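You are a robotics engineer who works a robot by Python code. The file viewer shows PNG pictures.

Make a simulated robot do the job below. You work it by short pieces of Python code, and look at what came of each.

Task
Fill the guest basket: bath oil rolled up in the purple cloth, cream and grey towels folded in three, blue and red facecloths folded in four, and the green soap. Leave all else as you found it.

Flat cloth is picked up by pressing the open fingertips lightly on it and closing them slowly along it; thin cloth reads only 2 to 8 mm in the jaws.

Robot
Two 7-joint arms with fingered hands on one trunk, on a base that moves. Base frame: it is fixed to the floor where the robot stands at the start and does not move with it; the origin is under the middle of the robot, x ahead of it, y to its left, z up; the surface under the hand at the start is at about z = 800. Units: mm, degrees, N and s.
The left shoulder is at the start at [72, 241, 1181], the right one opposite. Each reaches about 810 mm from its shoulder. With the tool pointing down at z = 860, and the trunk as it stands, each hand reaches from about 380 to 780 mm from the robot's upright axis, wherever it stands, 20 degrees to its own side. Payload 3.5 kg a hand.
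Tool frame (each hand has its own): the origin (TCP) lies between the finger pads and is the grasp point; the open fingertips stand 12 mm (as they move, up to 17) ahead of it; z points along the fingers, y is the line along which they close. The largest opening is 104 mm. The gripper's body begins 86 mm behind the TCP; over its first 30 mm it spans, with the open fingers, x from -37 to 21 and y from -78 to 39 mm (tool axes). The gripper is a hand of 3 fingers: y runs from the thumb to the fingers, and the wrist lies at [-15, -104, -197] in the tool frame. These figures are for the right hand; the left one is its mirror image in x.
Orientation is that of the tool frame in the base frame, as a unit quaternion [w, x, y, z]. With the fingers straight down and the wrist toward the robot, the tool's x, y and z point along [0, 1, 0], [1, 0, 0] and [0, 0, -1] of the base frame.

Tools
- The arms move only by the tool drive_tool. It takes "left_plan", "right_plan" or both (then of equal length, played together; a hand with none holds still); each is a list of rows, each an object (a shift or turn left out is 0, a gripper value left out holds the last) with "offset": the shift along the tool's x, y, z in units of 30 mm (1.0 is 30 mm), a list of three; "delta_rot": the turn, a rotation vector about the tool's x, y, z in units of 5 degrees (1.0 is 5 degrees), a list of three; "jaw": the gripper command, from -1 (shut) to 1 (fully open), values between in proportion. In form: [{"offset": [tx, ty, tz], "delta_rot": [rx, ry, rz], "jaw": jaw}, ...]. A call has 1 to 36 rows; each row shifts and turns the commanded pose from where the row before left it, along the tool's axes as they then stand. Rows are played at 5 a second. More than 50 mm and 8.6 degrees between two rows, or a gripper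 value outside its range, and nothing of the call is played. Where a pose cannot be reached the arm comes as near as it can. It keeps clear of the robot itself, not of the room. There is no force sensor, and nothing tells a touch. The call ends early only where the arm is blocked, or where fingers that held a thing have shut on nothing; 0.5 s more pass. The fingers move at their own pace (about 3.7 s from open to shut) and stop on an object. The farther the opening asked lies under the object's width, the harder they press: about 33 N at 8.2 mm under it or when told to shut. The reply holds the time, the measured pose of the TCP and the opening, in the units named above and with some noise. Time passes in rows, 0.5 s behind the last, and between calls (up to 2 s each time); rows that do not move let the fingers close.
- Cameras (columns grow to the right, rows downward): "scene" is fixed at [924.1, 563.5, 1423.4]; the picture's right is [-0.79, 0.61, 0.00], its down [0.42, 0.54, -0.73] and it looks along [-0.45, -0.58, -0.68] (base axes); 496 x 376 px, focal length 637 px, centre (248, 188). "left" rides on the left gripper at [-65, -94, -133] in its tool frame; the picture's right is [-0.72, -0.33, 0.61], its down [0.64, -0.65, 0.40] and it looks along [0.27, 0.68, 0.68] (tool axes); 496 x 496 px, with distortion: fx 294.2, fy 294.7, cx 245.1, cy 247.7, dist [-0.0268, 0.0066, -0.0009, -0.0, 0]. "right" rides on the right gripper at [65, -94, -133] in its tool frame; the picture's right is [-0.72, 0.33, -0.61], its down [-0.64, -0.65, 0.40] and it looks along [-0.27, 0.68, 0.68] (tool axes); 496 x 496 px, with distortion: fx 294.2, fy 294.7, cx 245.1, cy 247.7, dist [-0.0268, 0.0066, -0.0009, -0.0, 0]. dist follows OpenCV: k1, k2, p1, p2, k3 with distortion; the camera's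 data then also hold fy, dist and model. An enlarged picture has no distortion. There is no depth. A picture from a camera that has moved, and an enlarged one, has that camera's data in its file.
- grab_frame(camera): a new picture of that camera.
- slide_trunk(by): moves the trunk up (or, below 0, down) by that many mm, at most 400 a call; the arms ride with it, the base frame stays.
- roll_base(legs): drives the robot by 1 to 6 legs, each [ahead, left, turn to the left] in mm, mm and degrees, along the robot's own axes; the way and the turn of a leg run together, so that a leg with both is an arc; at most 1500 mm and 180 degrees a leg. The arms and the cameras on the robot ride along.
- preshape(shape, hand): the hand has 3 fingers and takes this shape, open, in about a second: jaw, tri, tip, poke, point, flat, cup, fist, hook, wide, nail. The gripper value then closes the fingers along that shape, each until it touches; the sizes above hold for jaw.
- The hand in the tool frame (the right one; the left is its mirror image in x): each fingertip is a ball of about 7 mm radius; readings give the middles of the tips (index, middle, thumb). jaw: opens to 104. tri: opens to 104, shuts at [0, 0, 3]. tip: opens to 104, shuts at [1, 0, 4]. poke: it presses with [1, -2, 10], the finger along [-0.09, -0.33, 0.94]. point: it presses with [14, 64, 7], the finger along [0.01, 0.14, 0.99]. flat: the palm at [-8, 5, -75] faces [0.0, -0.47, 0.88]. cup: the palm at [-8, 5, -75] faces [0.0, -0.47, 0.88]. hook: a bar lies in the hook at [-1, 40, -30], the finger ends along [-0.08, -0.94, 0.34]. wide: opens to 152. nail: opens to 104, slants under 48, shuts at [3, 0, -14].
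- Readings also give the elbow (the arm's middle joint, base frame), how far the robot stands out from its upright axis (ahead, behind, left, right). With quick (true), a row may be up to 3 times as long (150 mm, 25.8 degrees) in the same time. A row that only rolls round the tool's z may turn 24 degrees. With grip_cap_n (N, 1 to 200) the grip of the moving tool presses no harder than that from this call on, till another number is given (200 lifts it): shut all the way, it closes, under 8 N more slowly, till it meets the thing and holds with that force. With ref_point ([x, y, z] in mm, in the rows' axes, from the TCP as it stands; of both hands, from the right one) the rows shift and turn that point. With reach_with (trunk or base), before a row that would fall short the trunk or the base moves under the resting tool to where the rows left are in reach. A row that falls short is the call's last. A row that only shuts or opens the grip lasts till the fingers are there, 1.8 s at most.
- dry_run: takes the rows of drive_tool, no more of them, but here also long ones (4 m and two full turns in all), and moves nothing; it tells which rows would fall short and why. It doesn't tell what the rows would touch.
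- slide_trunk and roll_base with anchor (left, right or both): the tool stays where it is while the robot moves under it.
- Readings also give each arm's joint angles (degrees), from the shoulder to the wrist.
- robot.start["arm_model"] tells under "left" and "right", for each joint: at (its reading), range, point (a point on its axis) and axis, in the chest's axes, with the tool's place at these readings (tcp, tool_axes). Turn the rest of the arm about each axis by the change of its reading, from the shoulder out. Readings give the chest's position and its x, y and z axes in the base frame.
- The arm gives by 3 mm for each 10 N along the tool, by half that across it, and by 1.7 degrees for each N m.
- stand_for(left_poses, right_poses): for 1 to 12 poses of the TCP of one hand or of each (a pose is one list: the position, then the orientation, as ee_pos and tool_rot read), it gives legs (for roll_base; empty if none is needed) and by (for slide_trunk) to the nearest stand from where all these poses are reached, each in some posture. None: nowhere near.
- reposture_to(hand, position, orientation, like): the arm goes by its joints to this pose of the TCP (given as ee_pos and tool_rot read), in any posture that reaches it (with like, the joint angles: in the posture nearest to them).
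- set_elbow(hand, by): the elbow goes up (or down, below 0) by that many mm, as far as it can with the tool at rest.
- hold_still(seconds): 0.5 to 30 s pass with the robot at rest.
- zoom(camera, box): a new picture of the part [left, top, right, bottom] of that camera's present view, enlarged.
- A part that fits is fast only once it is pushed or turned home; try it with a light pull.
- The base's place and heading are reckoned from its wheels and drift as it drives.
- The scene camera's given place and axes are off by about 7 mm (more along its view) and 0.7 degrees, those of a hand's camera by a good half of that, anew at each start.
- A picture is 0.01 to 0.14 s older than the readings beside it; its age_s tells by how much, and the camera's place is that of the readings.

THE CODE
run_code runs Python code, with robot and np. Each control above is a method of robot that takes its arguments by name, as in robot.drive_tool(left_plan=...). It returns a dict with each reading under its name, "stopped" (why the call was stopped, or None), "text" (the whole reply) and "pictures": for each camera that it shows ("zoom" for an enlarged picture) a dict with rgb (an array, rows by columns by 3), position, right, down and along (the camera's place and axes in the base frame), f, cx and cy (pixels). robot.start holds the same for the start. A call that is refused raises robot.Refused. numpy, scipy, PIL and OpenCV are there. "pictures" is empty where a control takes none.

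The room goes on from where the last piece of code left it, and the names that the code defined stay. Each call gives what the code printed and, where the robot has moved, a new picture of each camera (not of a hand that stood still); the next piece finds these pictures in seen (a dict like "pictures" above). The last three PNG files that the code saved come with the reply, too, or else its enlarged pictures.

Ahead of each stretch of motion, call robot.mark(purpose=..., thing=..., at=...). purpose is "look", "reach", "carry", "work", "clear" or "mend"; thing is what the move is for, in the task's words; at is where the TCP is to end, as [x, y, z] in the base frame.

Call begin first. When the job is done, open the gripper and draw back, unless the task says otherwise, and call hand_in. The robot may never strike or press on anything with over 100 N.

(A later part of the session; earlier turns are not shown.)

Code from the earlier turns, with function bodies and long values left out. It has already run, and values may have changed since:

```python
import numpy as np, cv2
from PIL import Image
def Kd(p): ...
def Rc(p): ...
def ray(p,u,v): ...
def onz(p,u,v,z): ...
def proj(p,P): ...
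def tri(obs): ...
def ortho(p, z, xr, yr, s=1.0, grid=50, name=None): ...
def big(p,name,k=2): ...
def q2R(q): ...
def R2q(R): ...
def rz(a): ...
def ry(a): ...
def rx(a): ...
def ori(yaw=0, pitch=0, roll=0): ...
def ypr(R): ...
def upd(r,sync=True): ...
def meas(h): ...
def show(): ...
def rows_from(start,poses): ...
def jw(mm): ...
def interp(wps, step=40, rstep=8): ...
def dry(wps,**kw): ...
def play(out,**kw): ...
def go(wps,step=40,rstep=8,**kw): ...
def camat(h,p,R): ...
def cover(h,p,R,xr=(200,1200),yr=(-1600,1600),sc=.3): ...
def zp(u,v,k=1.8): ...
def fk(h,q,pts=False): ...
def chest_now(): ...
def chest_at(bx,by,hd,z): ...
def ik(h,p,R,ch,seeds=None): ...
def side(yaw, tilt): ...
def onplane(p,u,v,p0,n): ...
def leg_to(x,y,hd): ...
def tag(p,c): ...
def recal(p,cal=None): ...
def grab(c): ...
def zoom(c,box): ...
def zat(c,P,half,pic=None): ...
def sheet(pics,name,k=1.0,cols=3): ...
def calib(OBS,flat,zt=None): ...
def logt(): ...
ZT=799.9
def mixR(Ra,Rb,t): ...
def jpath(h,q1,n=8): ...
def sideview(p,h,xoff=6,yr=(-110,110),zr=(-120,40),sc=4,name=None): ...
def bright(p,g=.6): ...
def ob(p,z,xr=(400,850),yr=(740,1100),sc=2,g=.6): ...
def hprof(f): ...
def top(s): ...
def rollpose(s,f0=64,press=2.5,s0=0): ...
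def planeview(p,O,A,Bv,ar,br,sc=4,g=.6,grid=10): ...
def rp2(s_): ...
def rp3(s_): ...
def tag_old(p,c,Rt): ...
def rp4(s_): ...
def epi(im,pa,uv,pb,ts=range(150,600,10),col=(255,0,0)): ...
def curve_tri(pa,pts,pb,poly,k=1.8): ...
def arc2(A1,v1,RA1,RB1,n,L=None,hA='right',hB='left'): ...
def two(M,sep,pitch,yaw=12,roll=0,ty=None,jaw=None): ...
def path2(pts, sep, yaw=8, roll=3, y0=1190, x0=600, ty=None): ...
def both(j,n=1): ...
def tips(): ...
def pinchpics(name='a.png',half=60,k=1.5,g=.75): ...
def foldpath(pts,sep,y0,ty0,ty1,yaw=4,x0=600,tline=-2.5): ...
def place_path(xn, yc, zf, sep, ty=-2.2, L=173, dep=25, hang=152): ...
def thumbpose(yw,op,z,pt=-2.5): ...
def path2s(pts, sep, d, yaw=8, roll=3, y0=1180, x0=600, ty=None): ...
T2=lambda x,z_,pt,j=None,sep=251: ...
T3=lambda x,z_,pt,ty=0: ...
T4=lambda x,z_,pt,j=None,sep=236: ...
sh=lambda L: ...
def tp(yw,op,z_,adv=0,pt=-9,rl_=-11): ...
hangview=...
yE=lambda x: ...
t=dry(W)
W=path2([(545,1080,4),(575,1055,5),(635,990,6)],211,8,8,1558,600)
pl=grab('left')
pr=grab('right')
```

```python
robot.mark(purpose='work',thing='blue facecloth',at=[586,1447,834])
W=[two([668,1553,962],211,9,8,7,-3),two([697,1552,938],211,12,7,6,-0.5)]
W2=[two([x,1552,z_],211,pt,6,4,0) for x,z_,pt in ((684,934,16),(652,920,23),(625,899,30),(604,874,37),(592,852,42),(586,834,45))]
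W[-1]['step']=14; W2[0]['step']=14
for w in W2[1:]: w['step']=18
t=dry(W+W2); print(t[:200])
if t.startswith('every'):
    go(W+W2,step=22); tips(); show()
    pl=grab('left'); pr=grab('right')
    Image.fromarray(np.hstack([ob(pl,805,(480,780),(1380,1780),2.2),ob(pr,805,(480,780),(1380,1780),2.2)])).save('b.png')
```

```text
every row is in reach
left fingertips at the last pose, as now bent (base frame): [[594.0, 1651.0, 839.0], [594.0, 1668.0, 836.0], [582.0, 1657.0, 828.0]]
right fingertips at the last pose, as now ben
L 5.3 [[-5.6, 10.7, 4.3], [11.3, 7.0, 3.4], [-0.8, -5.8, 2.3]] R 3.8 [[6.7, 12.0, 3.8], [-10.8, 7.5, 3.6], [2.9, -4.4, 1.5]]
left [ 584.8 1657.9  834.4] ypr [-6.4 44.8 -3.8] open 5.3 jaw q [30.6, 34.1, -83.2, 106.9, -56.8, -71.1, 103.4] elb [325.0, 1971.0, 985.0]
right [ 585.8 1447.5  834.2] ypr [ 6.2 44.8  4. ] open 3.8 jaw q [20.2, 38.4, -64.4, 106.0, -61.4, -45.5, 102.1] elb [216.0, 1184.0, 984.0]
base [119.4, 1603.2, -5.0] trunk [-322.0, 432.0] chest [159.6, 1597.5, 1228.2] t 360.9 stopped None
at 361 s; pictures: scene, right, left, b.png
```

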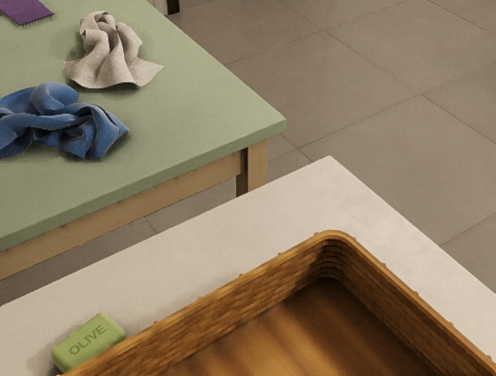

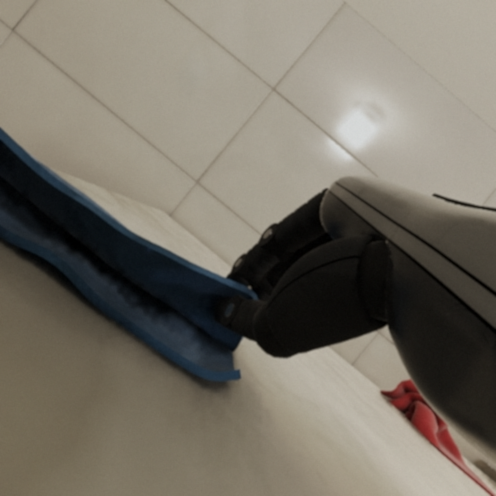

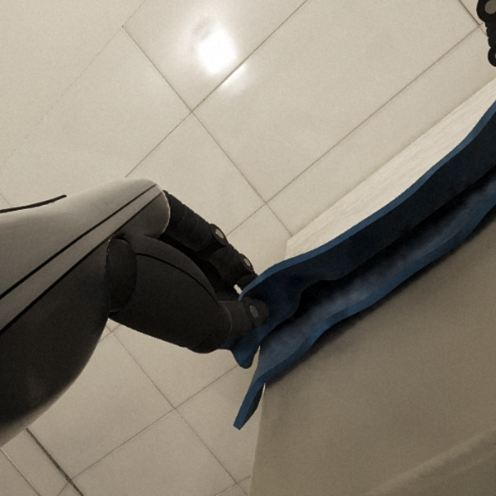

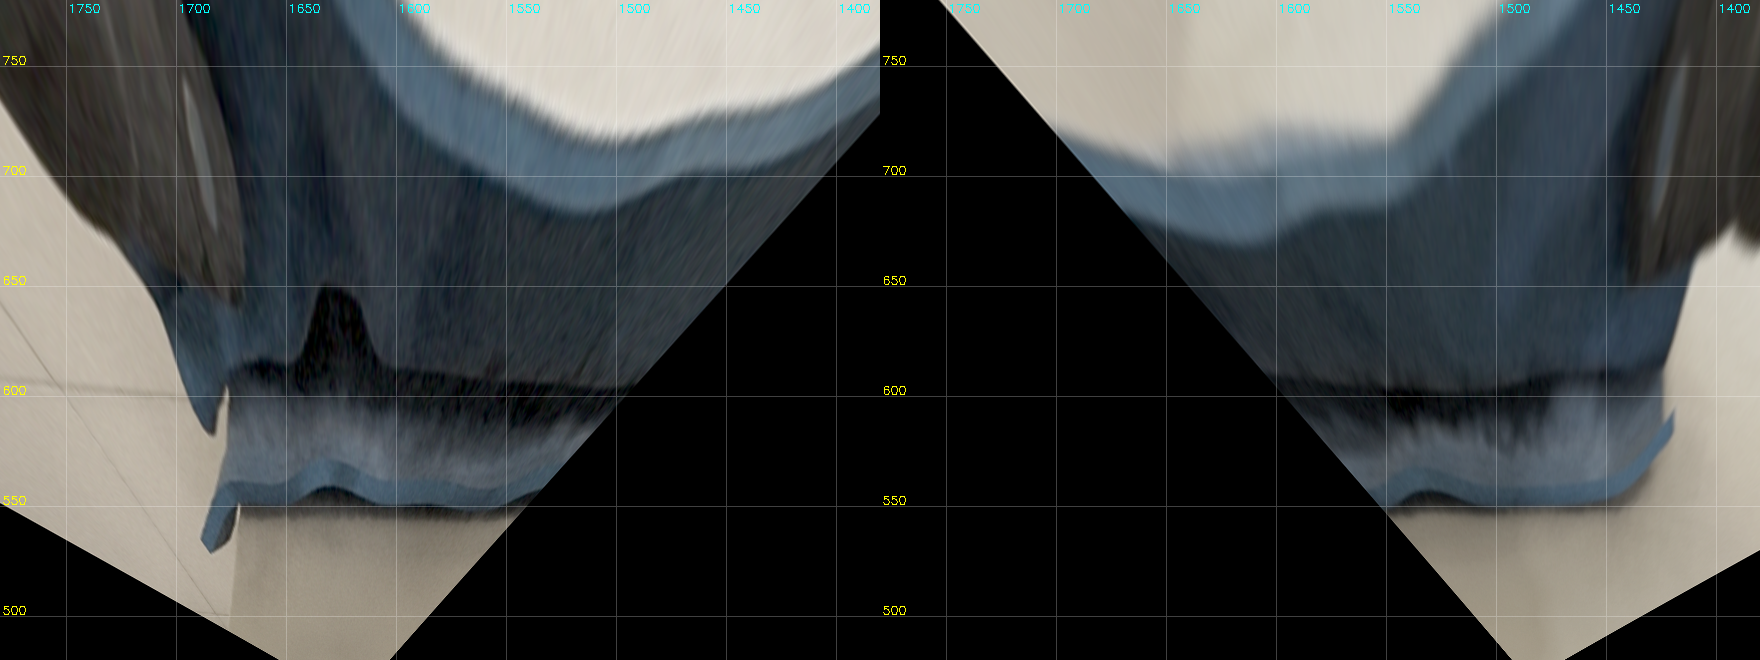

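```python
robot.mark(purpose='clear',thing='blue facecloth',at=[535,1658,852])
F=lambda x,z_,pt,j=jw(24): two([x,1552,z_],211,pt,6,4,0,j)
W=[dict(F(583,832,45),n=2),dict(F(577,833,45),n=2),dict(F(557,836,45),step=10),dict(F(535,852,42),step=15)]
W2=[{'left':([535,1705,895],ori(-42,42,-2),jw(42)),'right':([530,1390,915],ori(22,20,2),jw(42))},
    {'left':([622,1750,870],ori(-90,42,0)),'right':([560,1330,965],ori(40,0,0))}]
W3=[{'left':([625,1683,803],ori(-90,45,0))},{'left':([625,1650,890],ori(-90,30))},{'left':([625,1570,925],ori(-90,10))},{'left':([625,1460,845],ori(-90,-12))}]
t=dry(W+W2+W3); print(t)
if t.startswith('every'):
    go(W)
    robot.mark(purpose='reach',thing='blue facecloth',at=[625,1683,803])
    go(W2,step=30); show()
    pl=grab('left'); pr=grab('right')
    Image.fromarray(np.hstack([ob(pl,810,(500,780),(1380,1780),2.2),ob(pr,810,(500,780),(1380,1780),2.2)])).save('b.png')
```

```text
every row is in reach
left fingertips at the last pose, as now bent (base frame): [[619.0, 1451.0, 839.0], [636.0, 1454.0, 840.0], [624.0, 1467.0, 844.0]]
right fingertips at the last pose, as now bent (base frame): [[565.0, 1342.0, 961.0], [573.0, 1326.0, 962.0], [555.0, 1330.0, 964.0]]
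left [ 621.8 1749.8  869.7] ypr [-89.8  41.9  -0.2] open 41.4 jaw q [38.2, 35.6, -32.9, 59.0, -53.1, 78.4, 80.0] elb [368.0, 1984.0, 1024.0]
right [ 560.4 1329.4  964.1] ypr [40.2 -0.2  0.2] open 40.7 jaw q [76.6, 67.1, -79.4, 116.4, 77.0, -49.9, 4.9] elb [271.0, 1078.0, 1184.0]
base [119.4, 1603.2, -5.0] trunk [-322.0, 432.0] chest [159.7, 1597.5, 1229.0] t 367.0 stopped None
at 367 s; pictures: scene, right, left, b.png
```

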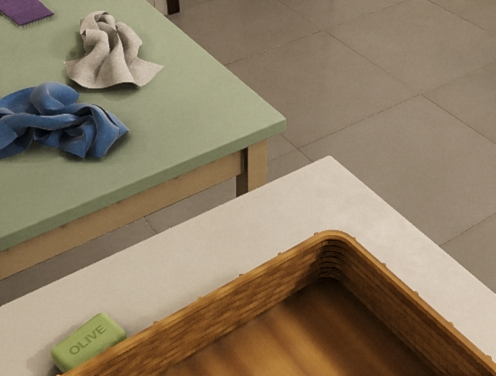

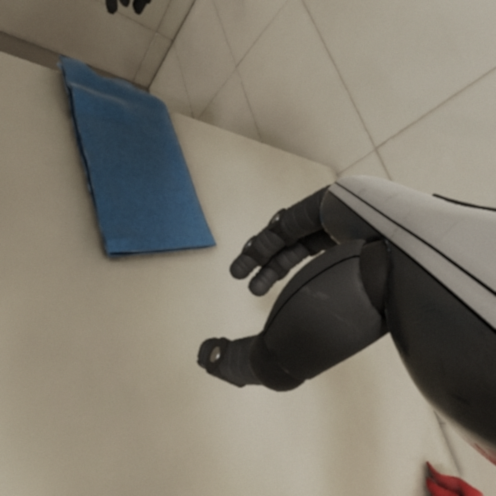

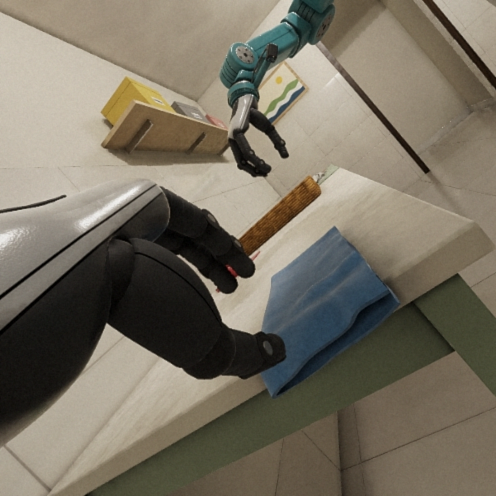

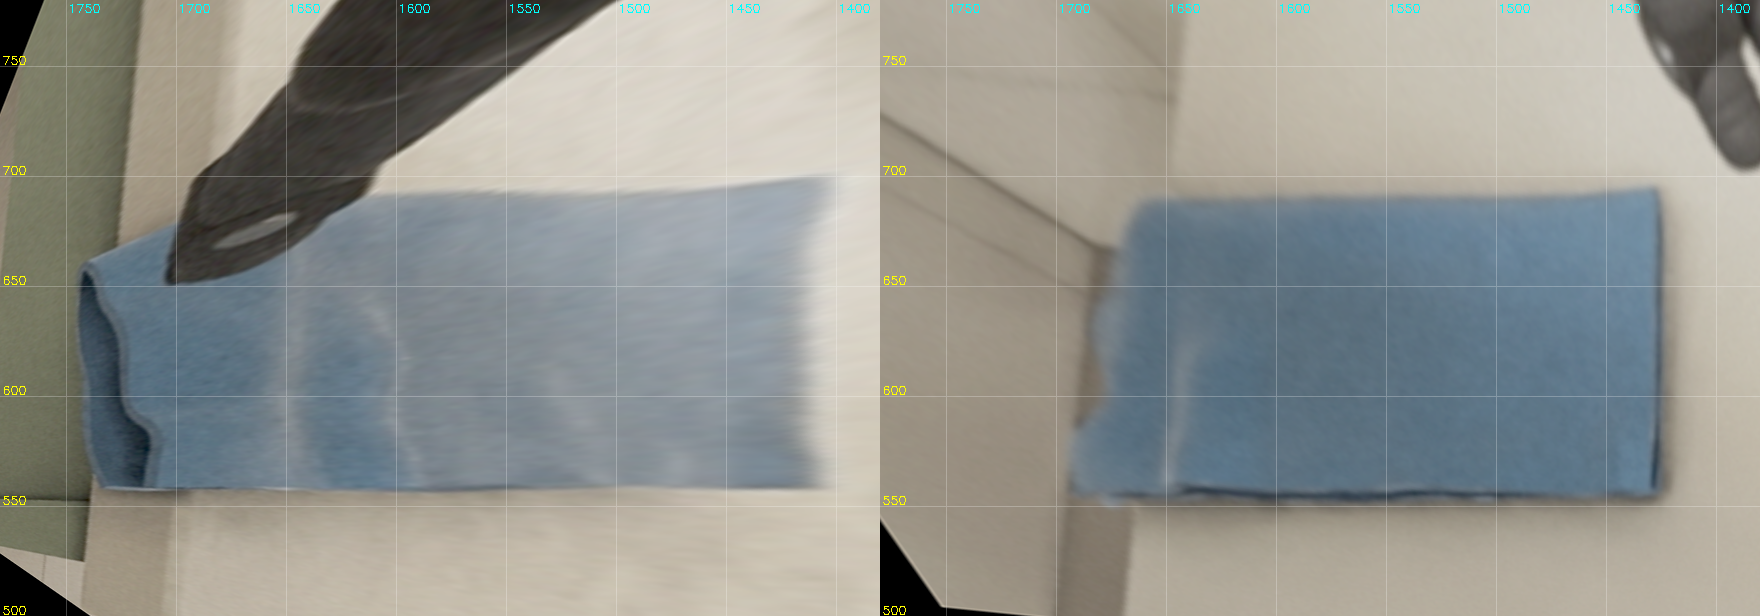

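```python
e0=zat('left',(622,1685,795),85)
def bythumb(T,op,R): return (np.array(T,float)-R@np.array([0,-(op/2+8.5),3.]),R,jw(op))
RE=ori(-91,56,0)
W=[{'left':bythumb((622,1735,764),56,RE)}]
W3=[{'left':bythumb((622,1681,764),56,RE)},{'left':bythumb((622,1682,797),10,RE)}]
t=dry(W+W3); print(t)
if t.startswith('every'):
    go(W,step=22); show(); tips()
    e1=zat('left',(622,1685,795),85)
    sheet([bright(e0,.6),bright(e1,.6)],'a.png',1.8,2)
```

```text
left hand would fall short: row 1, 2, 3 (row 1: the arm is stretched; short by 25.0 mm and 4.0 degrees; the last pose is in reach with the trunk moved by -100.0 mm; with reach_with the robot looks for a place from which the rows are in reach)
left fingertips at the last pose, as now bent (base frame): [[615.0, 1658.0, 831.0], [632.0, 1658.0, 830.0], [622.0, 1691.0, 784.0]]
at 367 s; pictures: scene, 718_zoom.png
```

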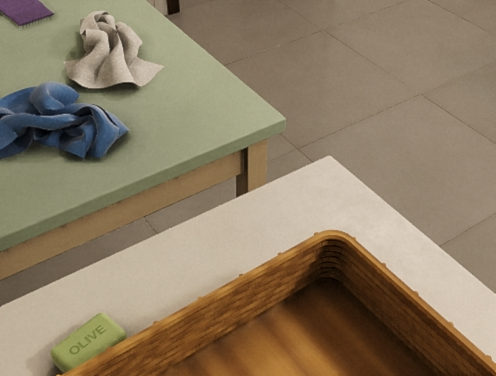

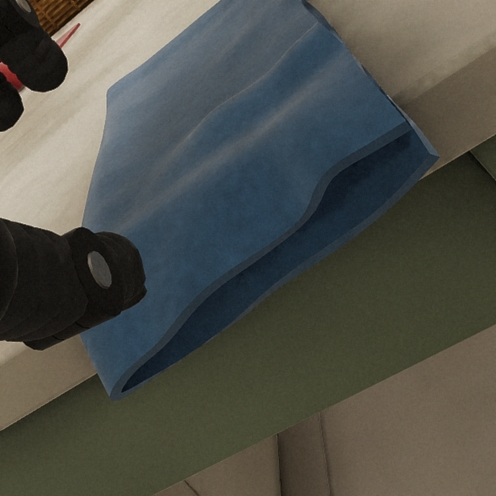

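```python
upd(robot.slide_trunk(by=-70))
W=[{'left':bythumb((622,1735,764),56,RE)}]
W3=[{'left':bythumb((622,1681,764),56,RE)},{'left':bythumb((622,1682,797),10,RE)},{'left':([625,1650,890],ori(-90,35))},{'left':([625,1570,925],ori(-90,10))},{'left':([625,1460,845],ori(-90,-15))}]
t=dry(W+W3); print(t)
if t.startswith('every'):
    go(W,step=18); show(); tips()
    e1=zat('left',(622,1685,795),85)
    sheet([bright(e0,.6),bright(e1,.6)],'a.png',1.8,2)
```

```text
every row is in reach
left fingertips at the last pose, as now bent (base frame): [[618.0, 1433.0, 832.0], [635.0, 1433.0, 832.0], [624.0, 1488.0, 848.0]]
left [ 621.5 1716.9  794.9] ypr [-91.   56.   -0.1] open 53.2 jaw q [41.2, 32.3, -40.7, 51.2, -35.8, 82.1, 67.4] elb [390.0, 1965.0, 941.0]
right [ 560.  1330.6  894.8] ypr [40.1 -0.2  0.1] open 40.7 jaw q [54.8, 65.5, -50.0, 121.6, 71.9, -60.3, 4.2] elb [271.0, 1080.0, 1066.0]
base [119.4, 1603.2, -5.0] trunk [-252.0, 502.0] chest [180.5, 1595.7, 1158.5] t 369.4 stopped None
L 53.2 [[-6.4, 35.2, 3.8], [10.6, 35.2, 4.5], [-0.4, -35.8, 3.2]] R 40.7 [[6.0, 27.9, 3.4], [-10.6, 28.0, 3.7], [0.1, -29.0, 2.7]]
at 369 s; pictures: scene, right, left, a.png
```

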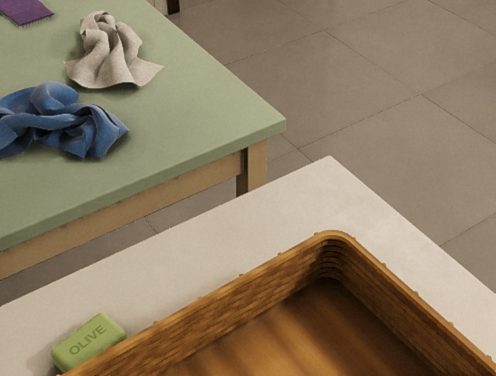

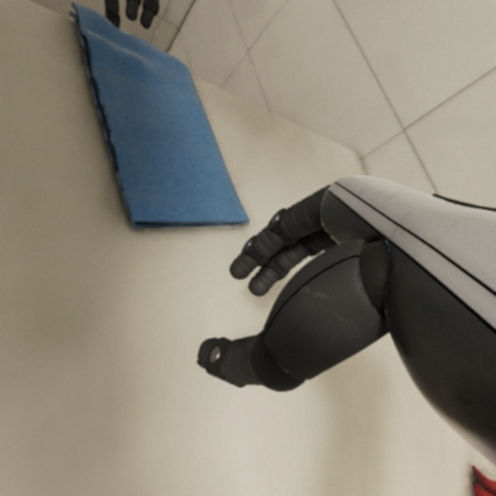

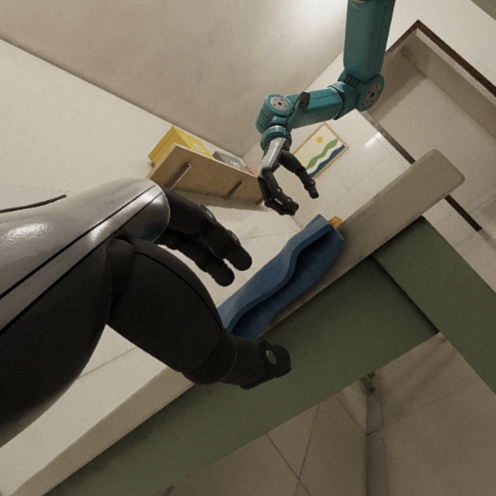

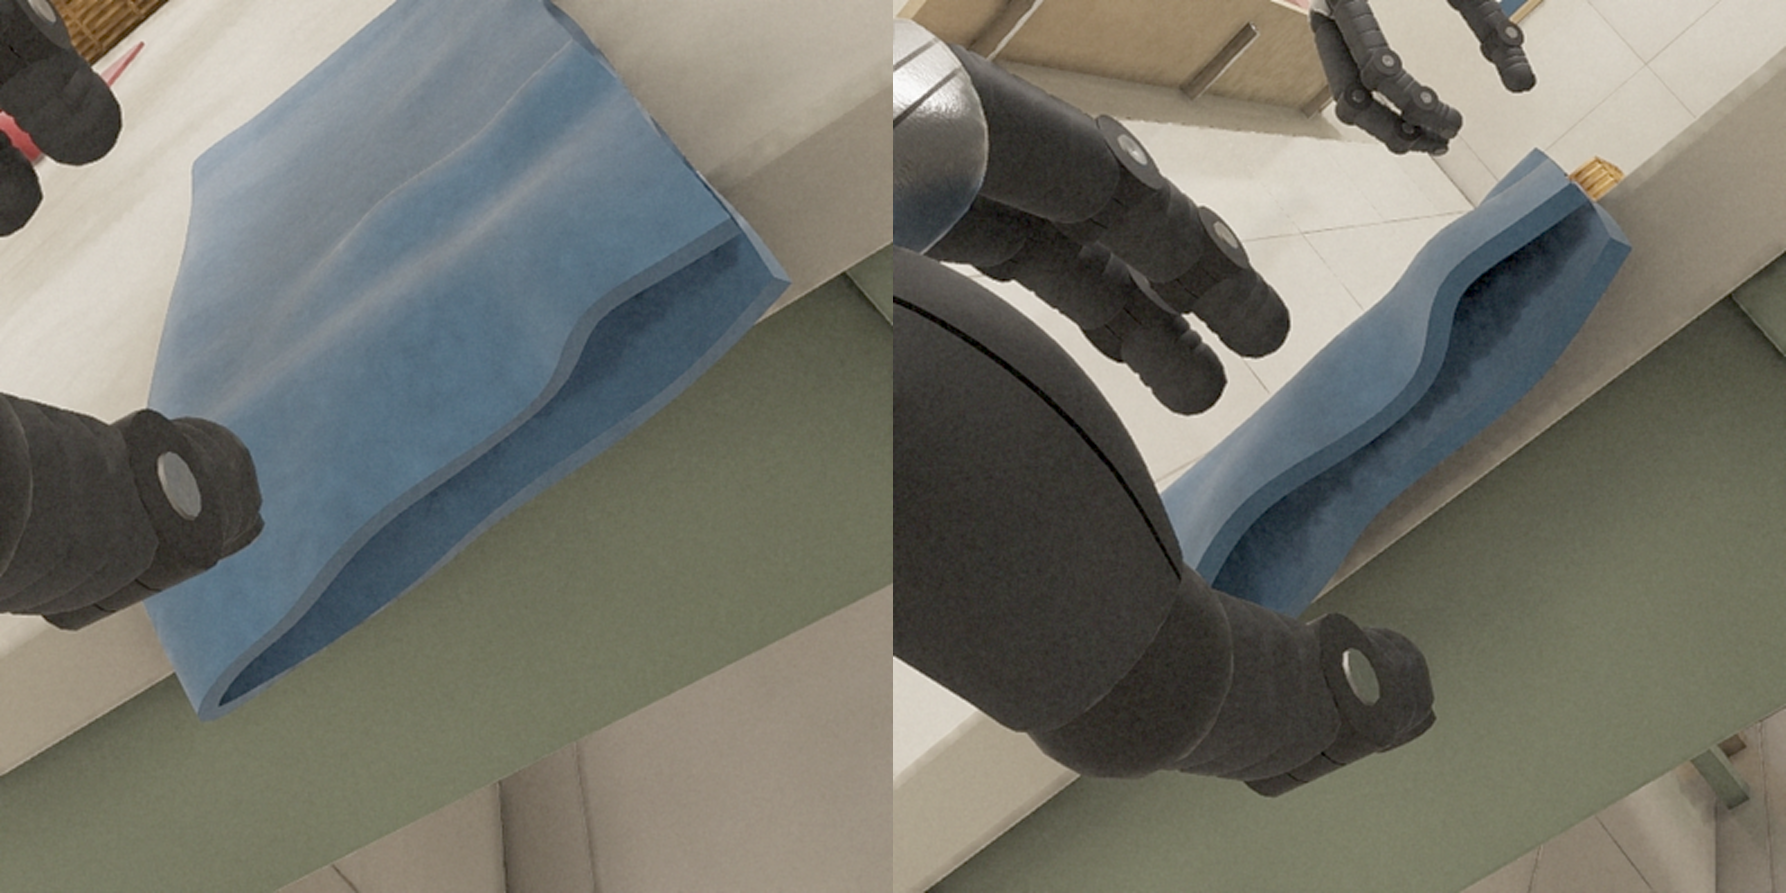

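```python
sh=lambda L:[(u-893,v) for u,v in L]
print('lower'); curve_tri(e0,[(790,283),(700,373),(600,455),(520,505),(460,552),(400,597)],e1,sh([(1632,245),(1590,318),(1540,378),(1480,438),(1420,480),(1375,510),(1345,555),(1310,605)]))
print('upper'); curve_tri(e0,[(730,215),(600,298),(550,380),(470,443),(400,495),(340,555)],e1,sh([(1575,183),(1500,232),(1450,275),(1428,330),(1410,385),(1350,432),(1280,475),(1230,530),(1195,575)]))
print('tabletop low edge'); curve_tri(e0,[(880,253),(800,297),(150,688),(20,763)],e1,sh([(1785,252),(1310,600),(1075,775),(893,903)]))
print('tabletop top edge'); curve_tri(e0,[(880,98),(740,178)],e1,sh([(1785,70),(1610,203),(893,740)]))
```

```text
lower
(790, 283) [ 558.5 1697.9  790.1] 0.4
(700, 373) [ 578.7 1693.   783.3] 0.4
(600, 455) [ 600.6 1692.   780.6] 0.2
(520, 505) [ 616.8 1692.9  781.6] 0.4
(460, 552) [ 631.6 1690.   778.9] 0.2
(400, 597) [ 648.2 1684.1  774.7] 3.8
upper
(730, 215) [ 558.5 1696.5  804. ] 0.3
(600, 298) [ 582.3 1697.2  805.5] 0.3
(550, 380) [ 597.9 1694.5  797.6] 0.1
(470, 443) [ 616.1 1692.3  795.5] 0.1
(400, 495) [ 630.4 1696.9  797.3] 0.3
(340, 555) [ 645.8 1697.5  794.8] 0.4
tabletop low edge
(880, 253) [ 544.1 1674.6  772.9] 0.3
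(800, 297) [ 558.9 1672.   772.9] 0.3
(150, 688) [ 715.5 1658.9  774.4] 0.4
(20, 763) [ 756.1 1654.5  774.9] 0.4
tabletop top edge
(880, 98) [ 528.5 1679.7  797.6] 0.7
(740, 178) [ 553.3 1675.9  798.6] 0.5
at 369 s; pictures: none, as the robot has not moved
```

```python
robot.mark(purpose='reach',thing='blue facecloth',at=[622,1678,810])
W=[{'left':bythumb((622,1698,764.5),55,RE),'step':16},{'left':bythumb((622,1682.5,765),55,RE),'step':8}]
for op,z_ in ((48,770),(41,775.5),(34,781),(27,786),(20,791),(14,795)): W.append({'left':bythumb((622,1682.5,z_),op,RE)})
W+=[{'left':bythumb((622,1683,798.5),7,RE)[:2]+(-1,)},{'left':(None,None,-1),'n':2}]
go(W,grip_cap_n=18); print(meas('left')[0]); tips()
e1=zat('left',(622,1680,805),85); e2=zat('right',(622,1660,810),100)
sheet([bright(e1,.6),bright(e2,.6)],'a.png',1.8,2)
```

```text
[ 621.1 1678.   810. ]
L 0.0 [[-5.5, 6.7, 5.1], [11.8, 6.2, 4.8], [-0.5, -13.2, 4.0]] R 40.7 [[6.0, 27.9, 3.4], [-10.6, 28.0, 3.7], [0.1, -29.0, 2.7]]
at 373 s; pictures: scene, left, a.png
```

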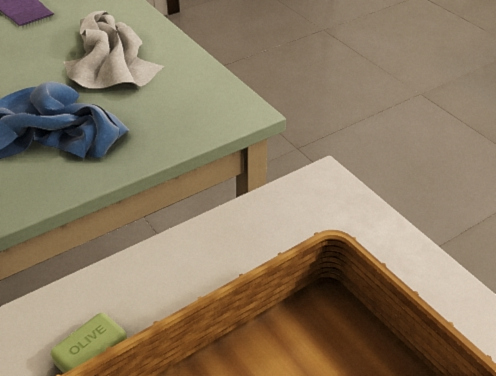

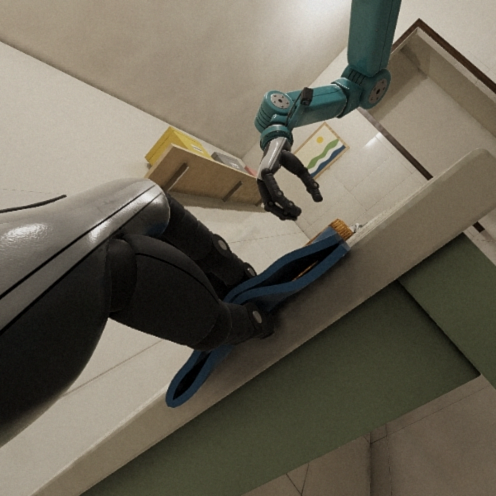

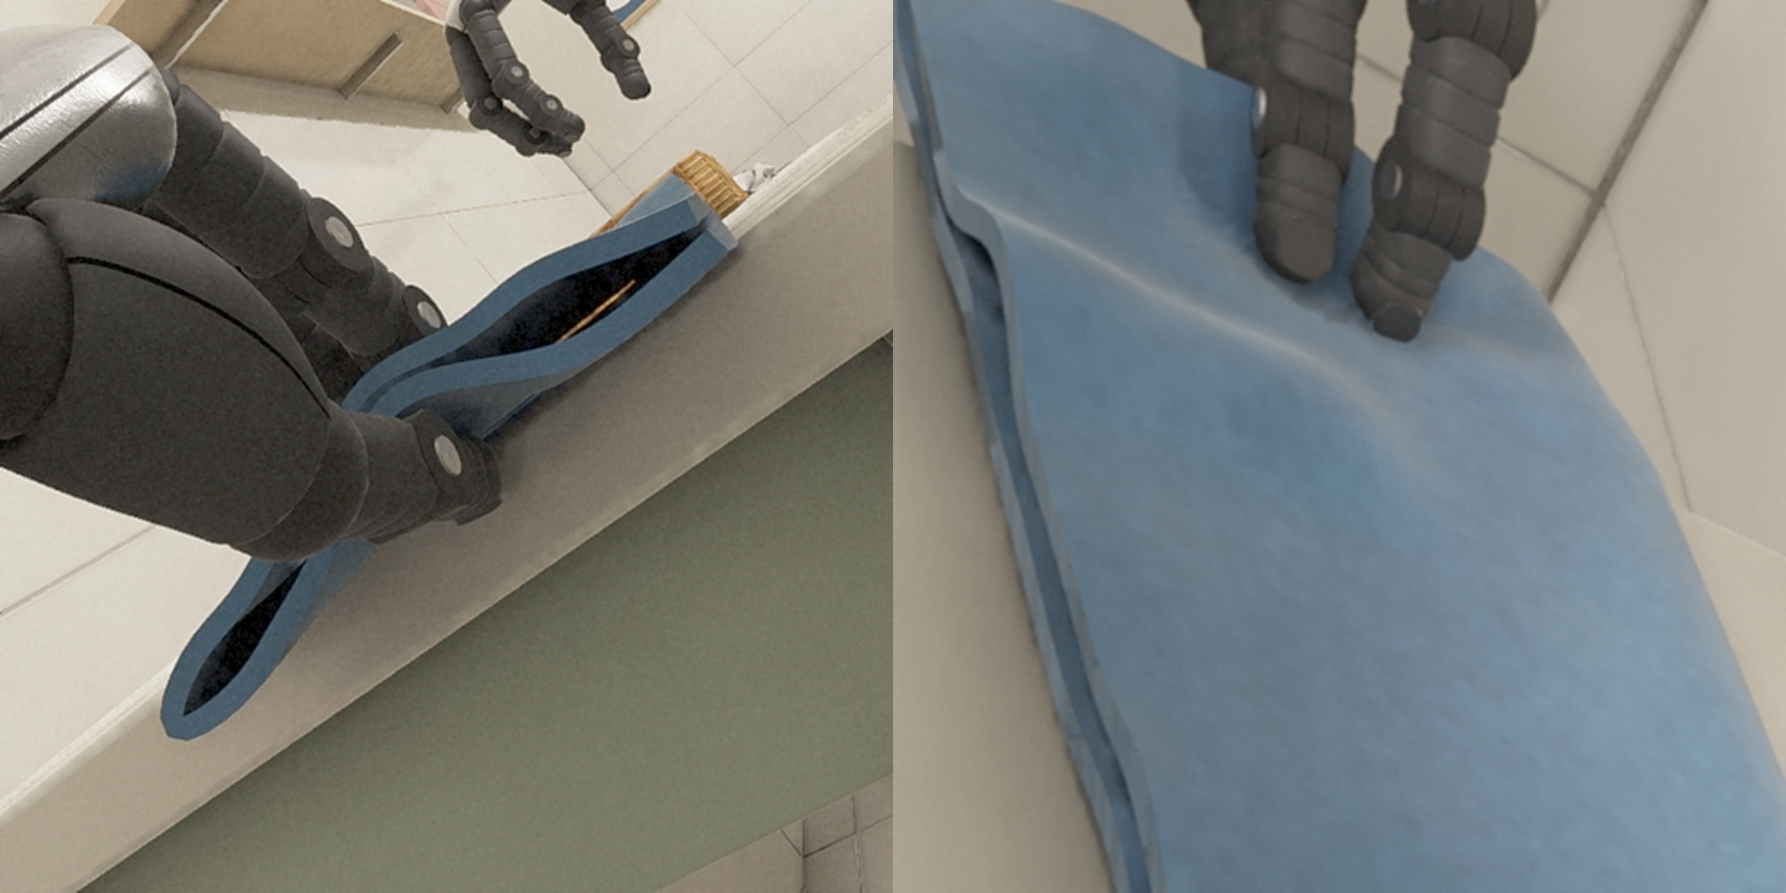

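```python
robot.mark(purpose='work',thing='blue facecloth',at=[623,1468,843])
pts=[(1677,821,54),(1667,836,50),(1645,862,42),(1618,889,33),(1588,912,23),(1560,924,13),(1530,918,2),(1503,898,-10),(1482,871,-21),(1468,843,-31)]
W=[{'left':([622+1.5*i/9,y,z_],ori(-91+i/9,pt,0))} for i,(y,z_,pt) in enumerate(pts)]
W[0]['step']=7; W[1]['step']=12; W[-1]['step']=14
W[3]['right']=([555,1318,905],ori(40,0)); W[4]['right']=([550,1305,915],ori(41,0)); W[5]['right']=([545,1292,925],ori(42,0))
t=dry(W); print(t)
if t.startswith('every'):
    go(W,step=20); show(); tips()
    e1=zat('left',(622,1490,825),90); e2=zat('right',(622,1490,820),100)
    sheet([bright(e1,.6),bright(e2,.6)],'a.png',1.8,2)
    Image.fromarray(np.hstack([ob(e1,815,(520,730),(1390,1620),3.5),ob(e2,808,(520,730),(1390,1620),3.5)])).save('b.png')
```

```text
every row is in reach
left fingertips at the last pose, as now bent (base frame): [[615.0, 1466.0, 835.0], [633.0, 1466.0, 834.0], [622.0, 1480.0, 844.0]]
right fingertips at the last pose, as now bent (base frame): [[562.0, 1315.0, 920.0], [574.0, 1302.0, 920.0], [524.0, 1272.0, 921.0]]
left [ 623.2 1468.2  841.3] ypr [-89.9 -30.9   0.3] open 0.0 jaw q [89.9, -19.2, -94.4, 36.4, -91.7, 76.4, 150.6] elb [480.0, 1684.0, 1106.0]
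right [ 545.7 1291.5  924.1] ypr [41.8  0.3 -0. ] open 40.7 jaw q [54.7, 74.3, -46.0, 121.8, 83.6, -58.6, -5.0] elb [240.0, 1063.0, 1097.0]
base [119.4, 1603.2, -5.0] trunk [-252.0, 502.0] chest [180.5, 1595.6, 1158.5] t 377.8 stopped None
L 0.0 [[-8.0, 2.6, 3.8], [10.5, 0.8, 3.6], [-1.0, -11.6, 4.4]] R 40.7 [[6.0, 27.9, 3.4], [-10.6, 28.0, 3.7], [0.1, -29.0, 2.7]]
at 378 s; pictures: scene, right, left, a.png, b.png
```

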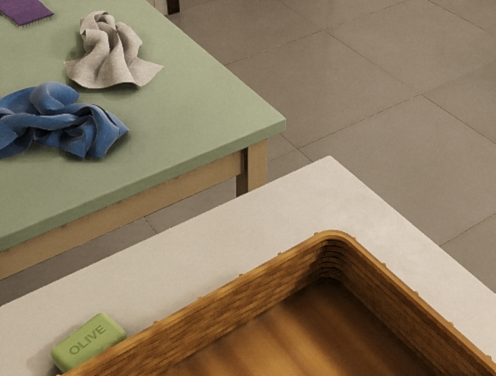

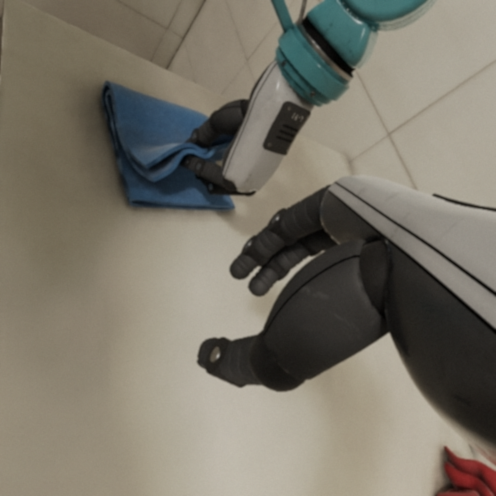

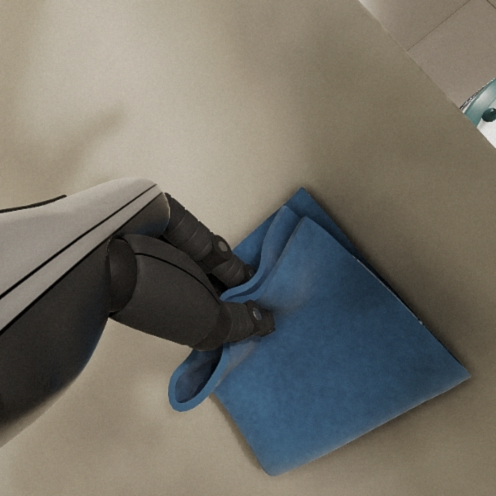

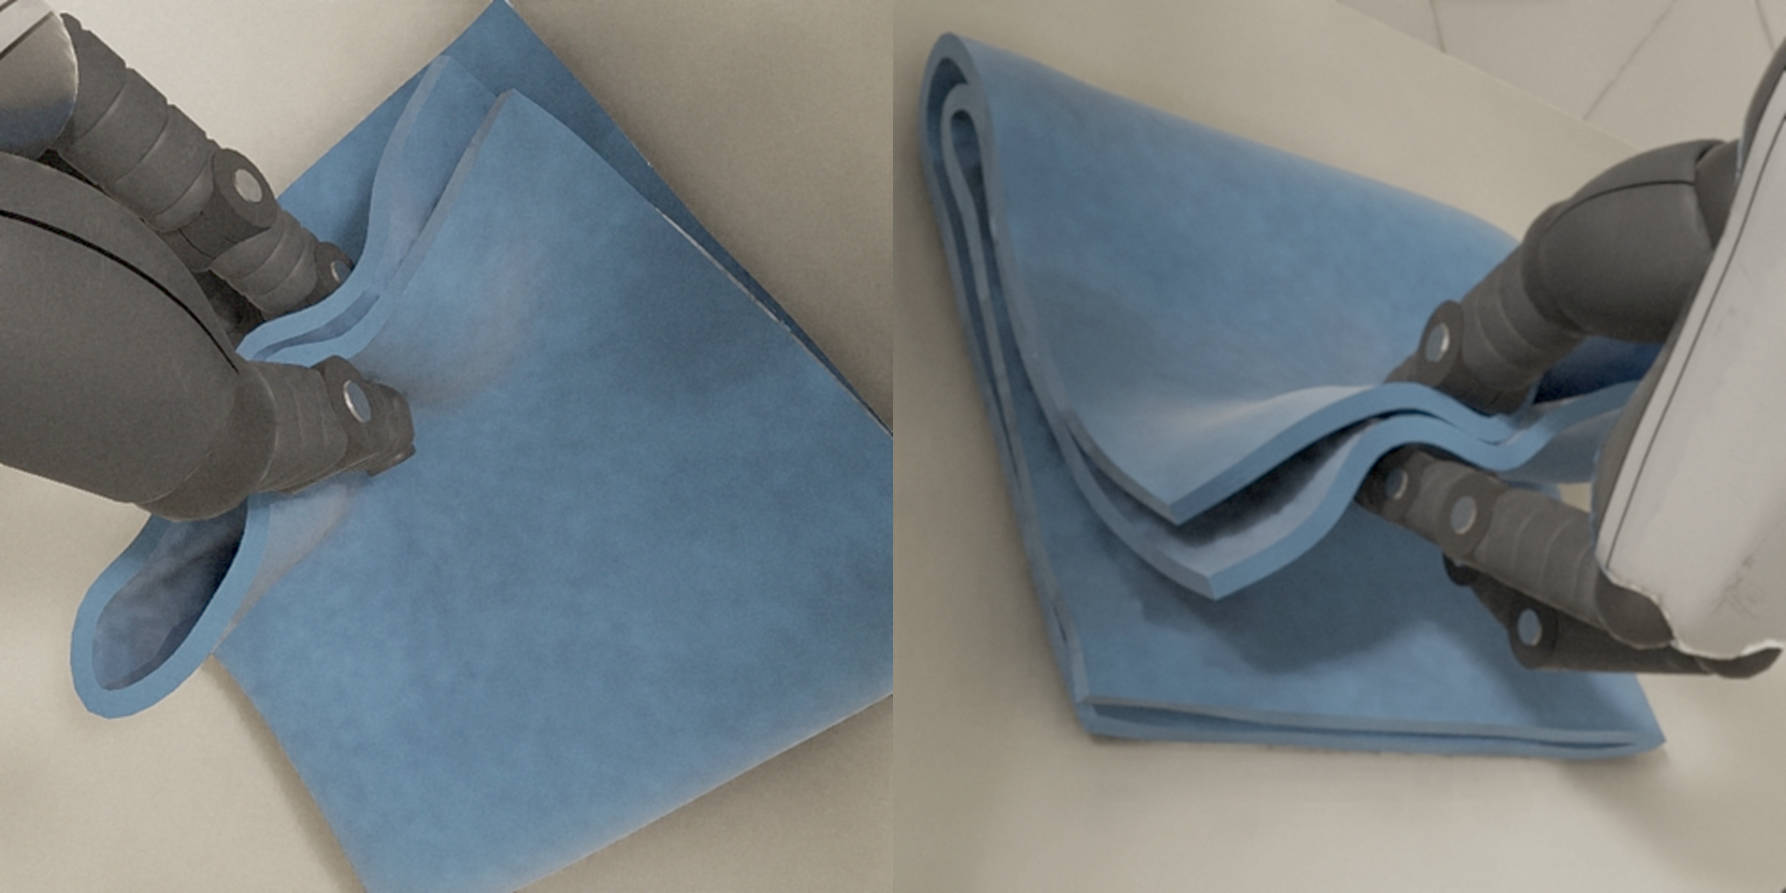

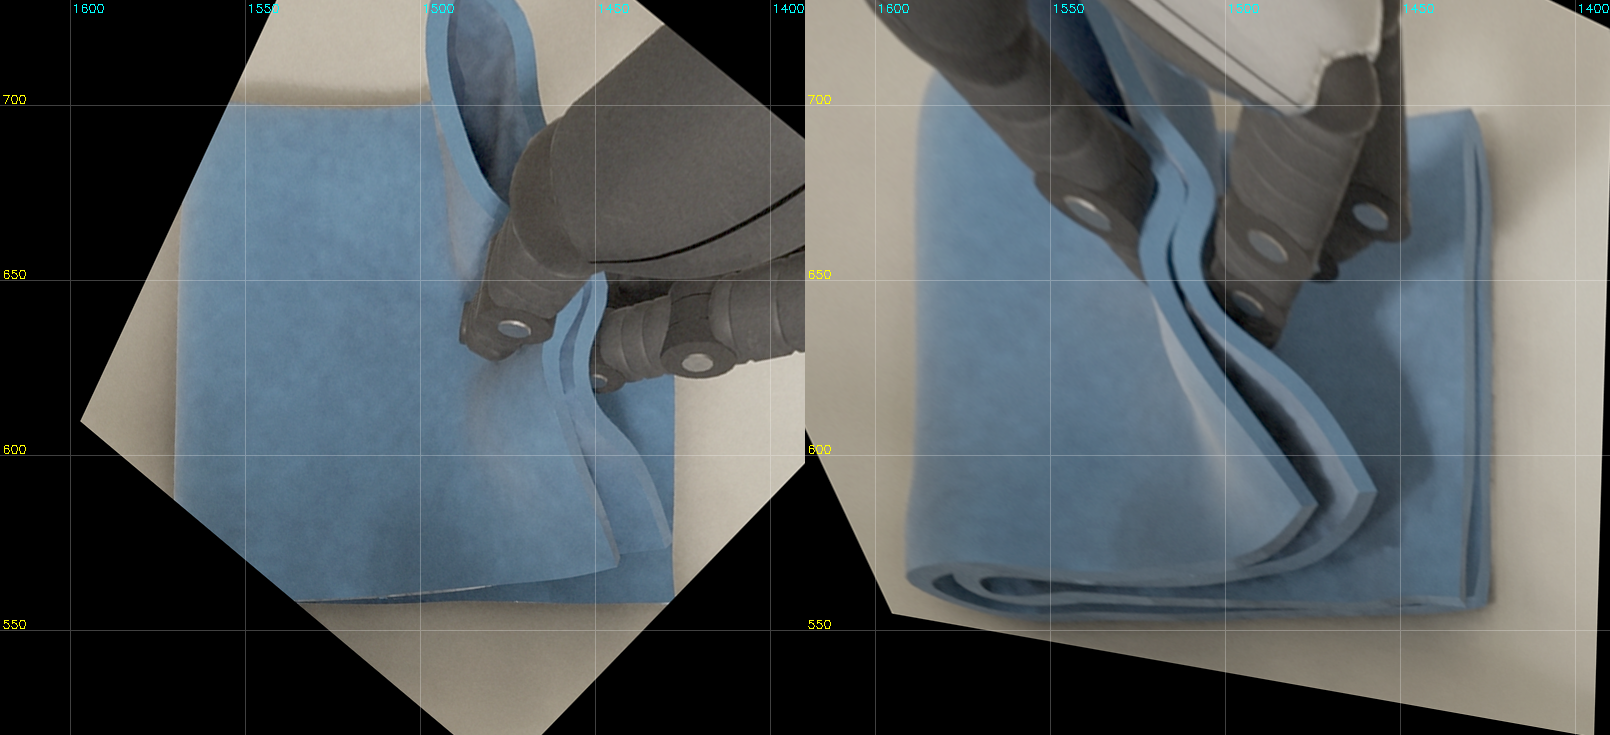

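```python
robot.mark(purpose='clear',thing='blue facecloth',at=[620,1440,890])
W=[{'left':([623,1464,839],ori(-90,-30))},{'left':([623,1460,840],ori(-90,-28),jw(26)),'n':3},{'left':([623,1449,843],ori(-88,-24)),'step':6},{'left':([622,1436,856],ori(-86,-18)),'step':9},{'left':([620,1440,890],ori(-84,-8),jw(40)),'step':17}]
t=dry(W); print(t)
if t.startswith('every'):
    go(W); tips()
    W=[{'left':([622,1520,915],ori(-88,5),jw(60))},{'left':([624,1562,890],ori(-90,12))}]
    e1=zat('left',(622,1490,825),90); e2=zat('right',(622,1490,820),100)
    sheet([bright(e1,.6),bright(e2,.6)],'a.png',1.8,2)
```

```text
every row is in reach
left fingertips at the last pose, as now bent (base frame): [[612.0, 1437.0, 884.0], [630.0, 1440.0, 884.0], [617.0, 1452.0, 886.0]]
L 39.5 [[-5.9, 26.5, 3.5], [11.5, 27.3, 3.9], [0.5, -27.7, 3.2]] R 40.7 [[6.0, 27.9, 3.4], [-10.6, 28.0, 3.7], [0.1, -29.0, 2.7]]
at 381 s; pictures: scene, left, a.png
```

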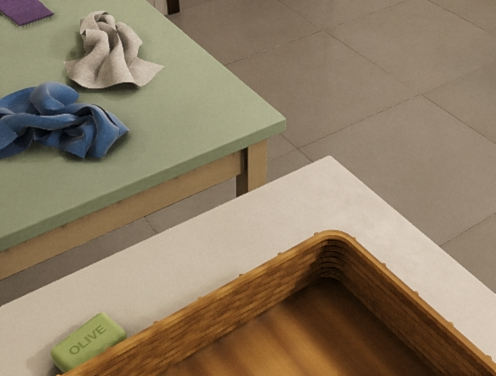

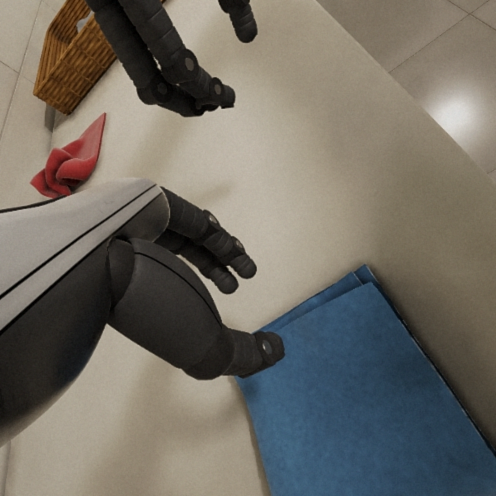

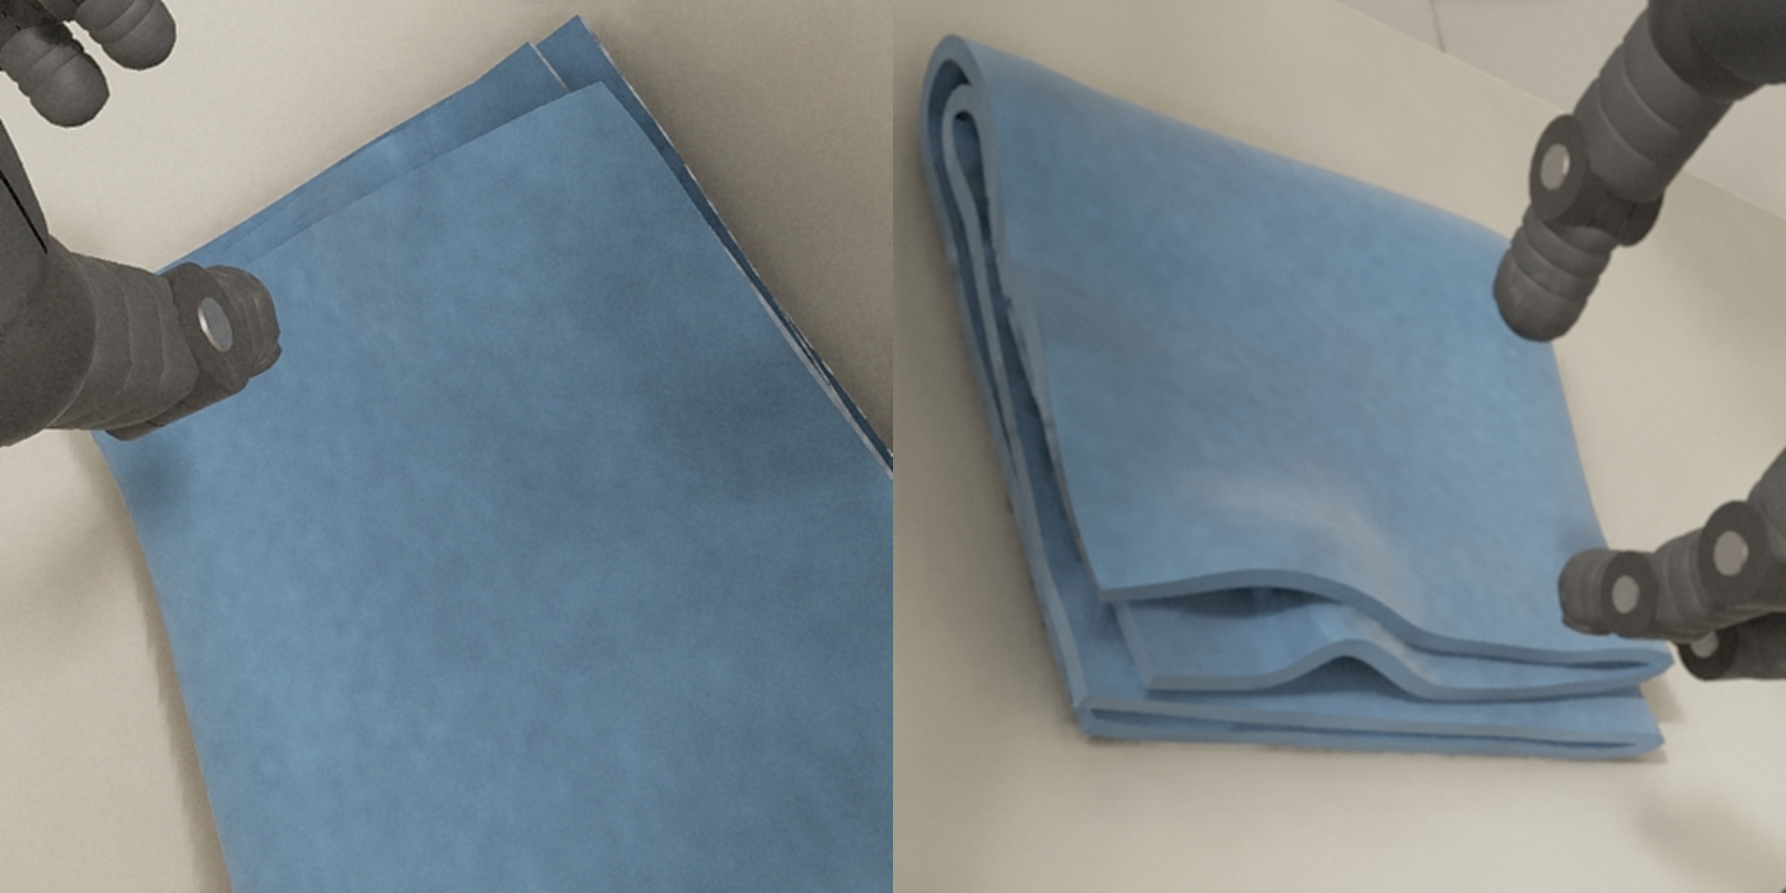

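```python
robot.mark(purpose='reach',thing='blue facecloth',at=[626,1556,822])
W=[{'left':([623,1505,898],ori(-88,6),jw(48))},{'left':([626,1557,862],ori(-90,19))}]
go(W,step=24); tips()
e1=zat('left',(626,1530,820),95); e2=zat('right',(622,1510,820),105)
sheet([bright(e1,.6),bright(e2,.6)],'a.png',1.8,2)
Image.fromarray(np.hstack([ob(e1,813,(520,730),(1390,1620),3.5),ob(e2,813,(520,730),(1390,1620),3.5)])).save('b.png')
```

```text
L 46.4 [[-6.1, 30.9, 4.4], [11.0, 31.0, 4.0], [0.4, -31.9, 2.7]] R 40.7 [[6.0, 27.9, 3.4], [-10.6, 28.0, 3.7], [0.1, -29.0, 2.7]]
at 382 s; pictures: scene, left, a.png, b.png
```

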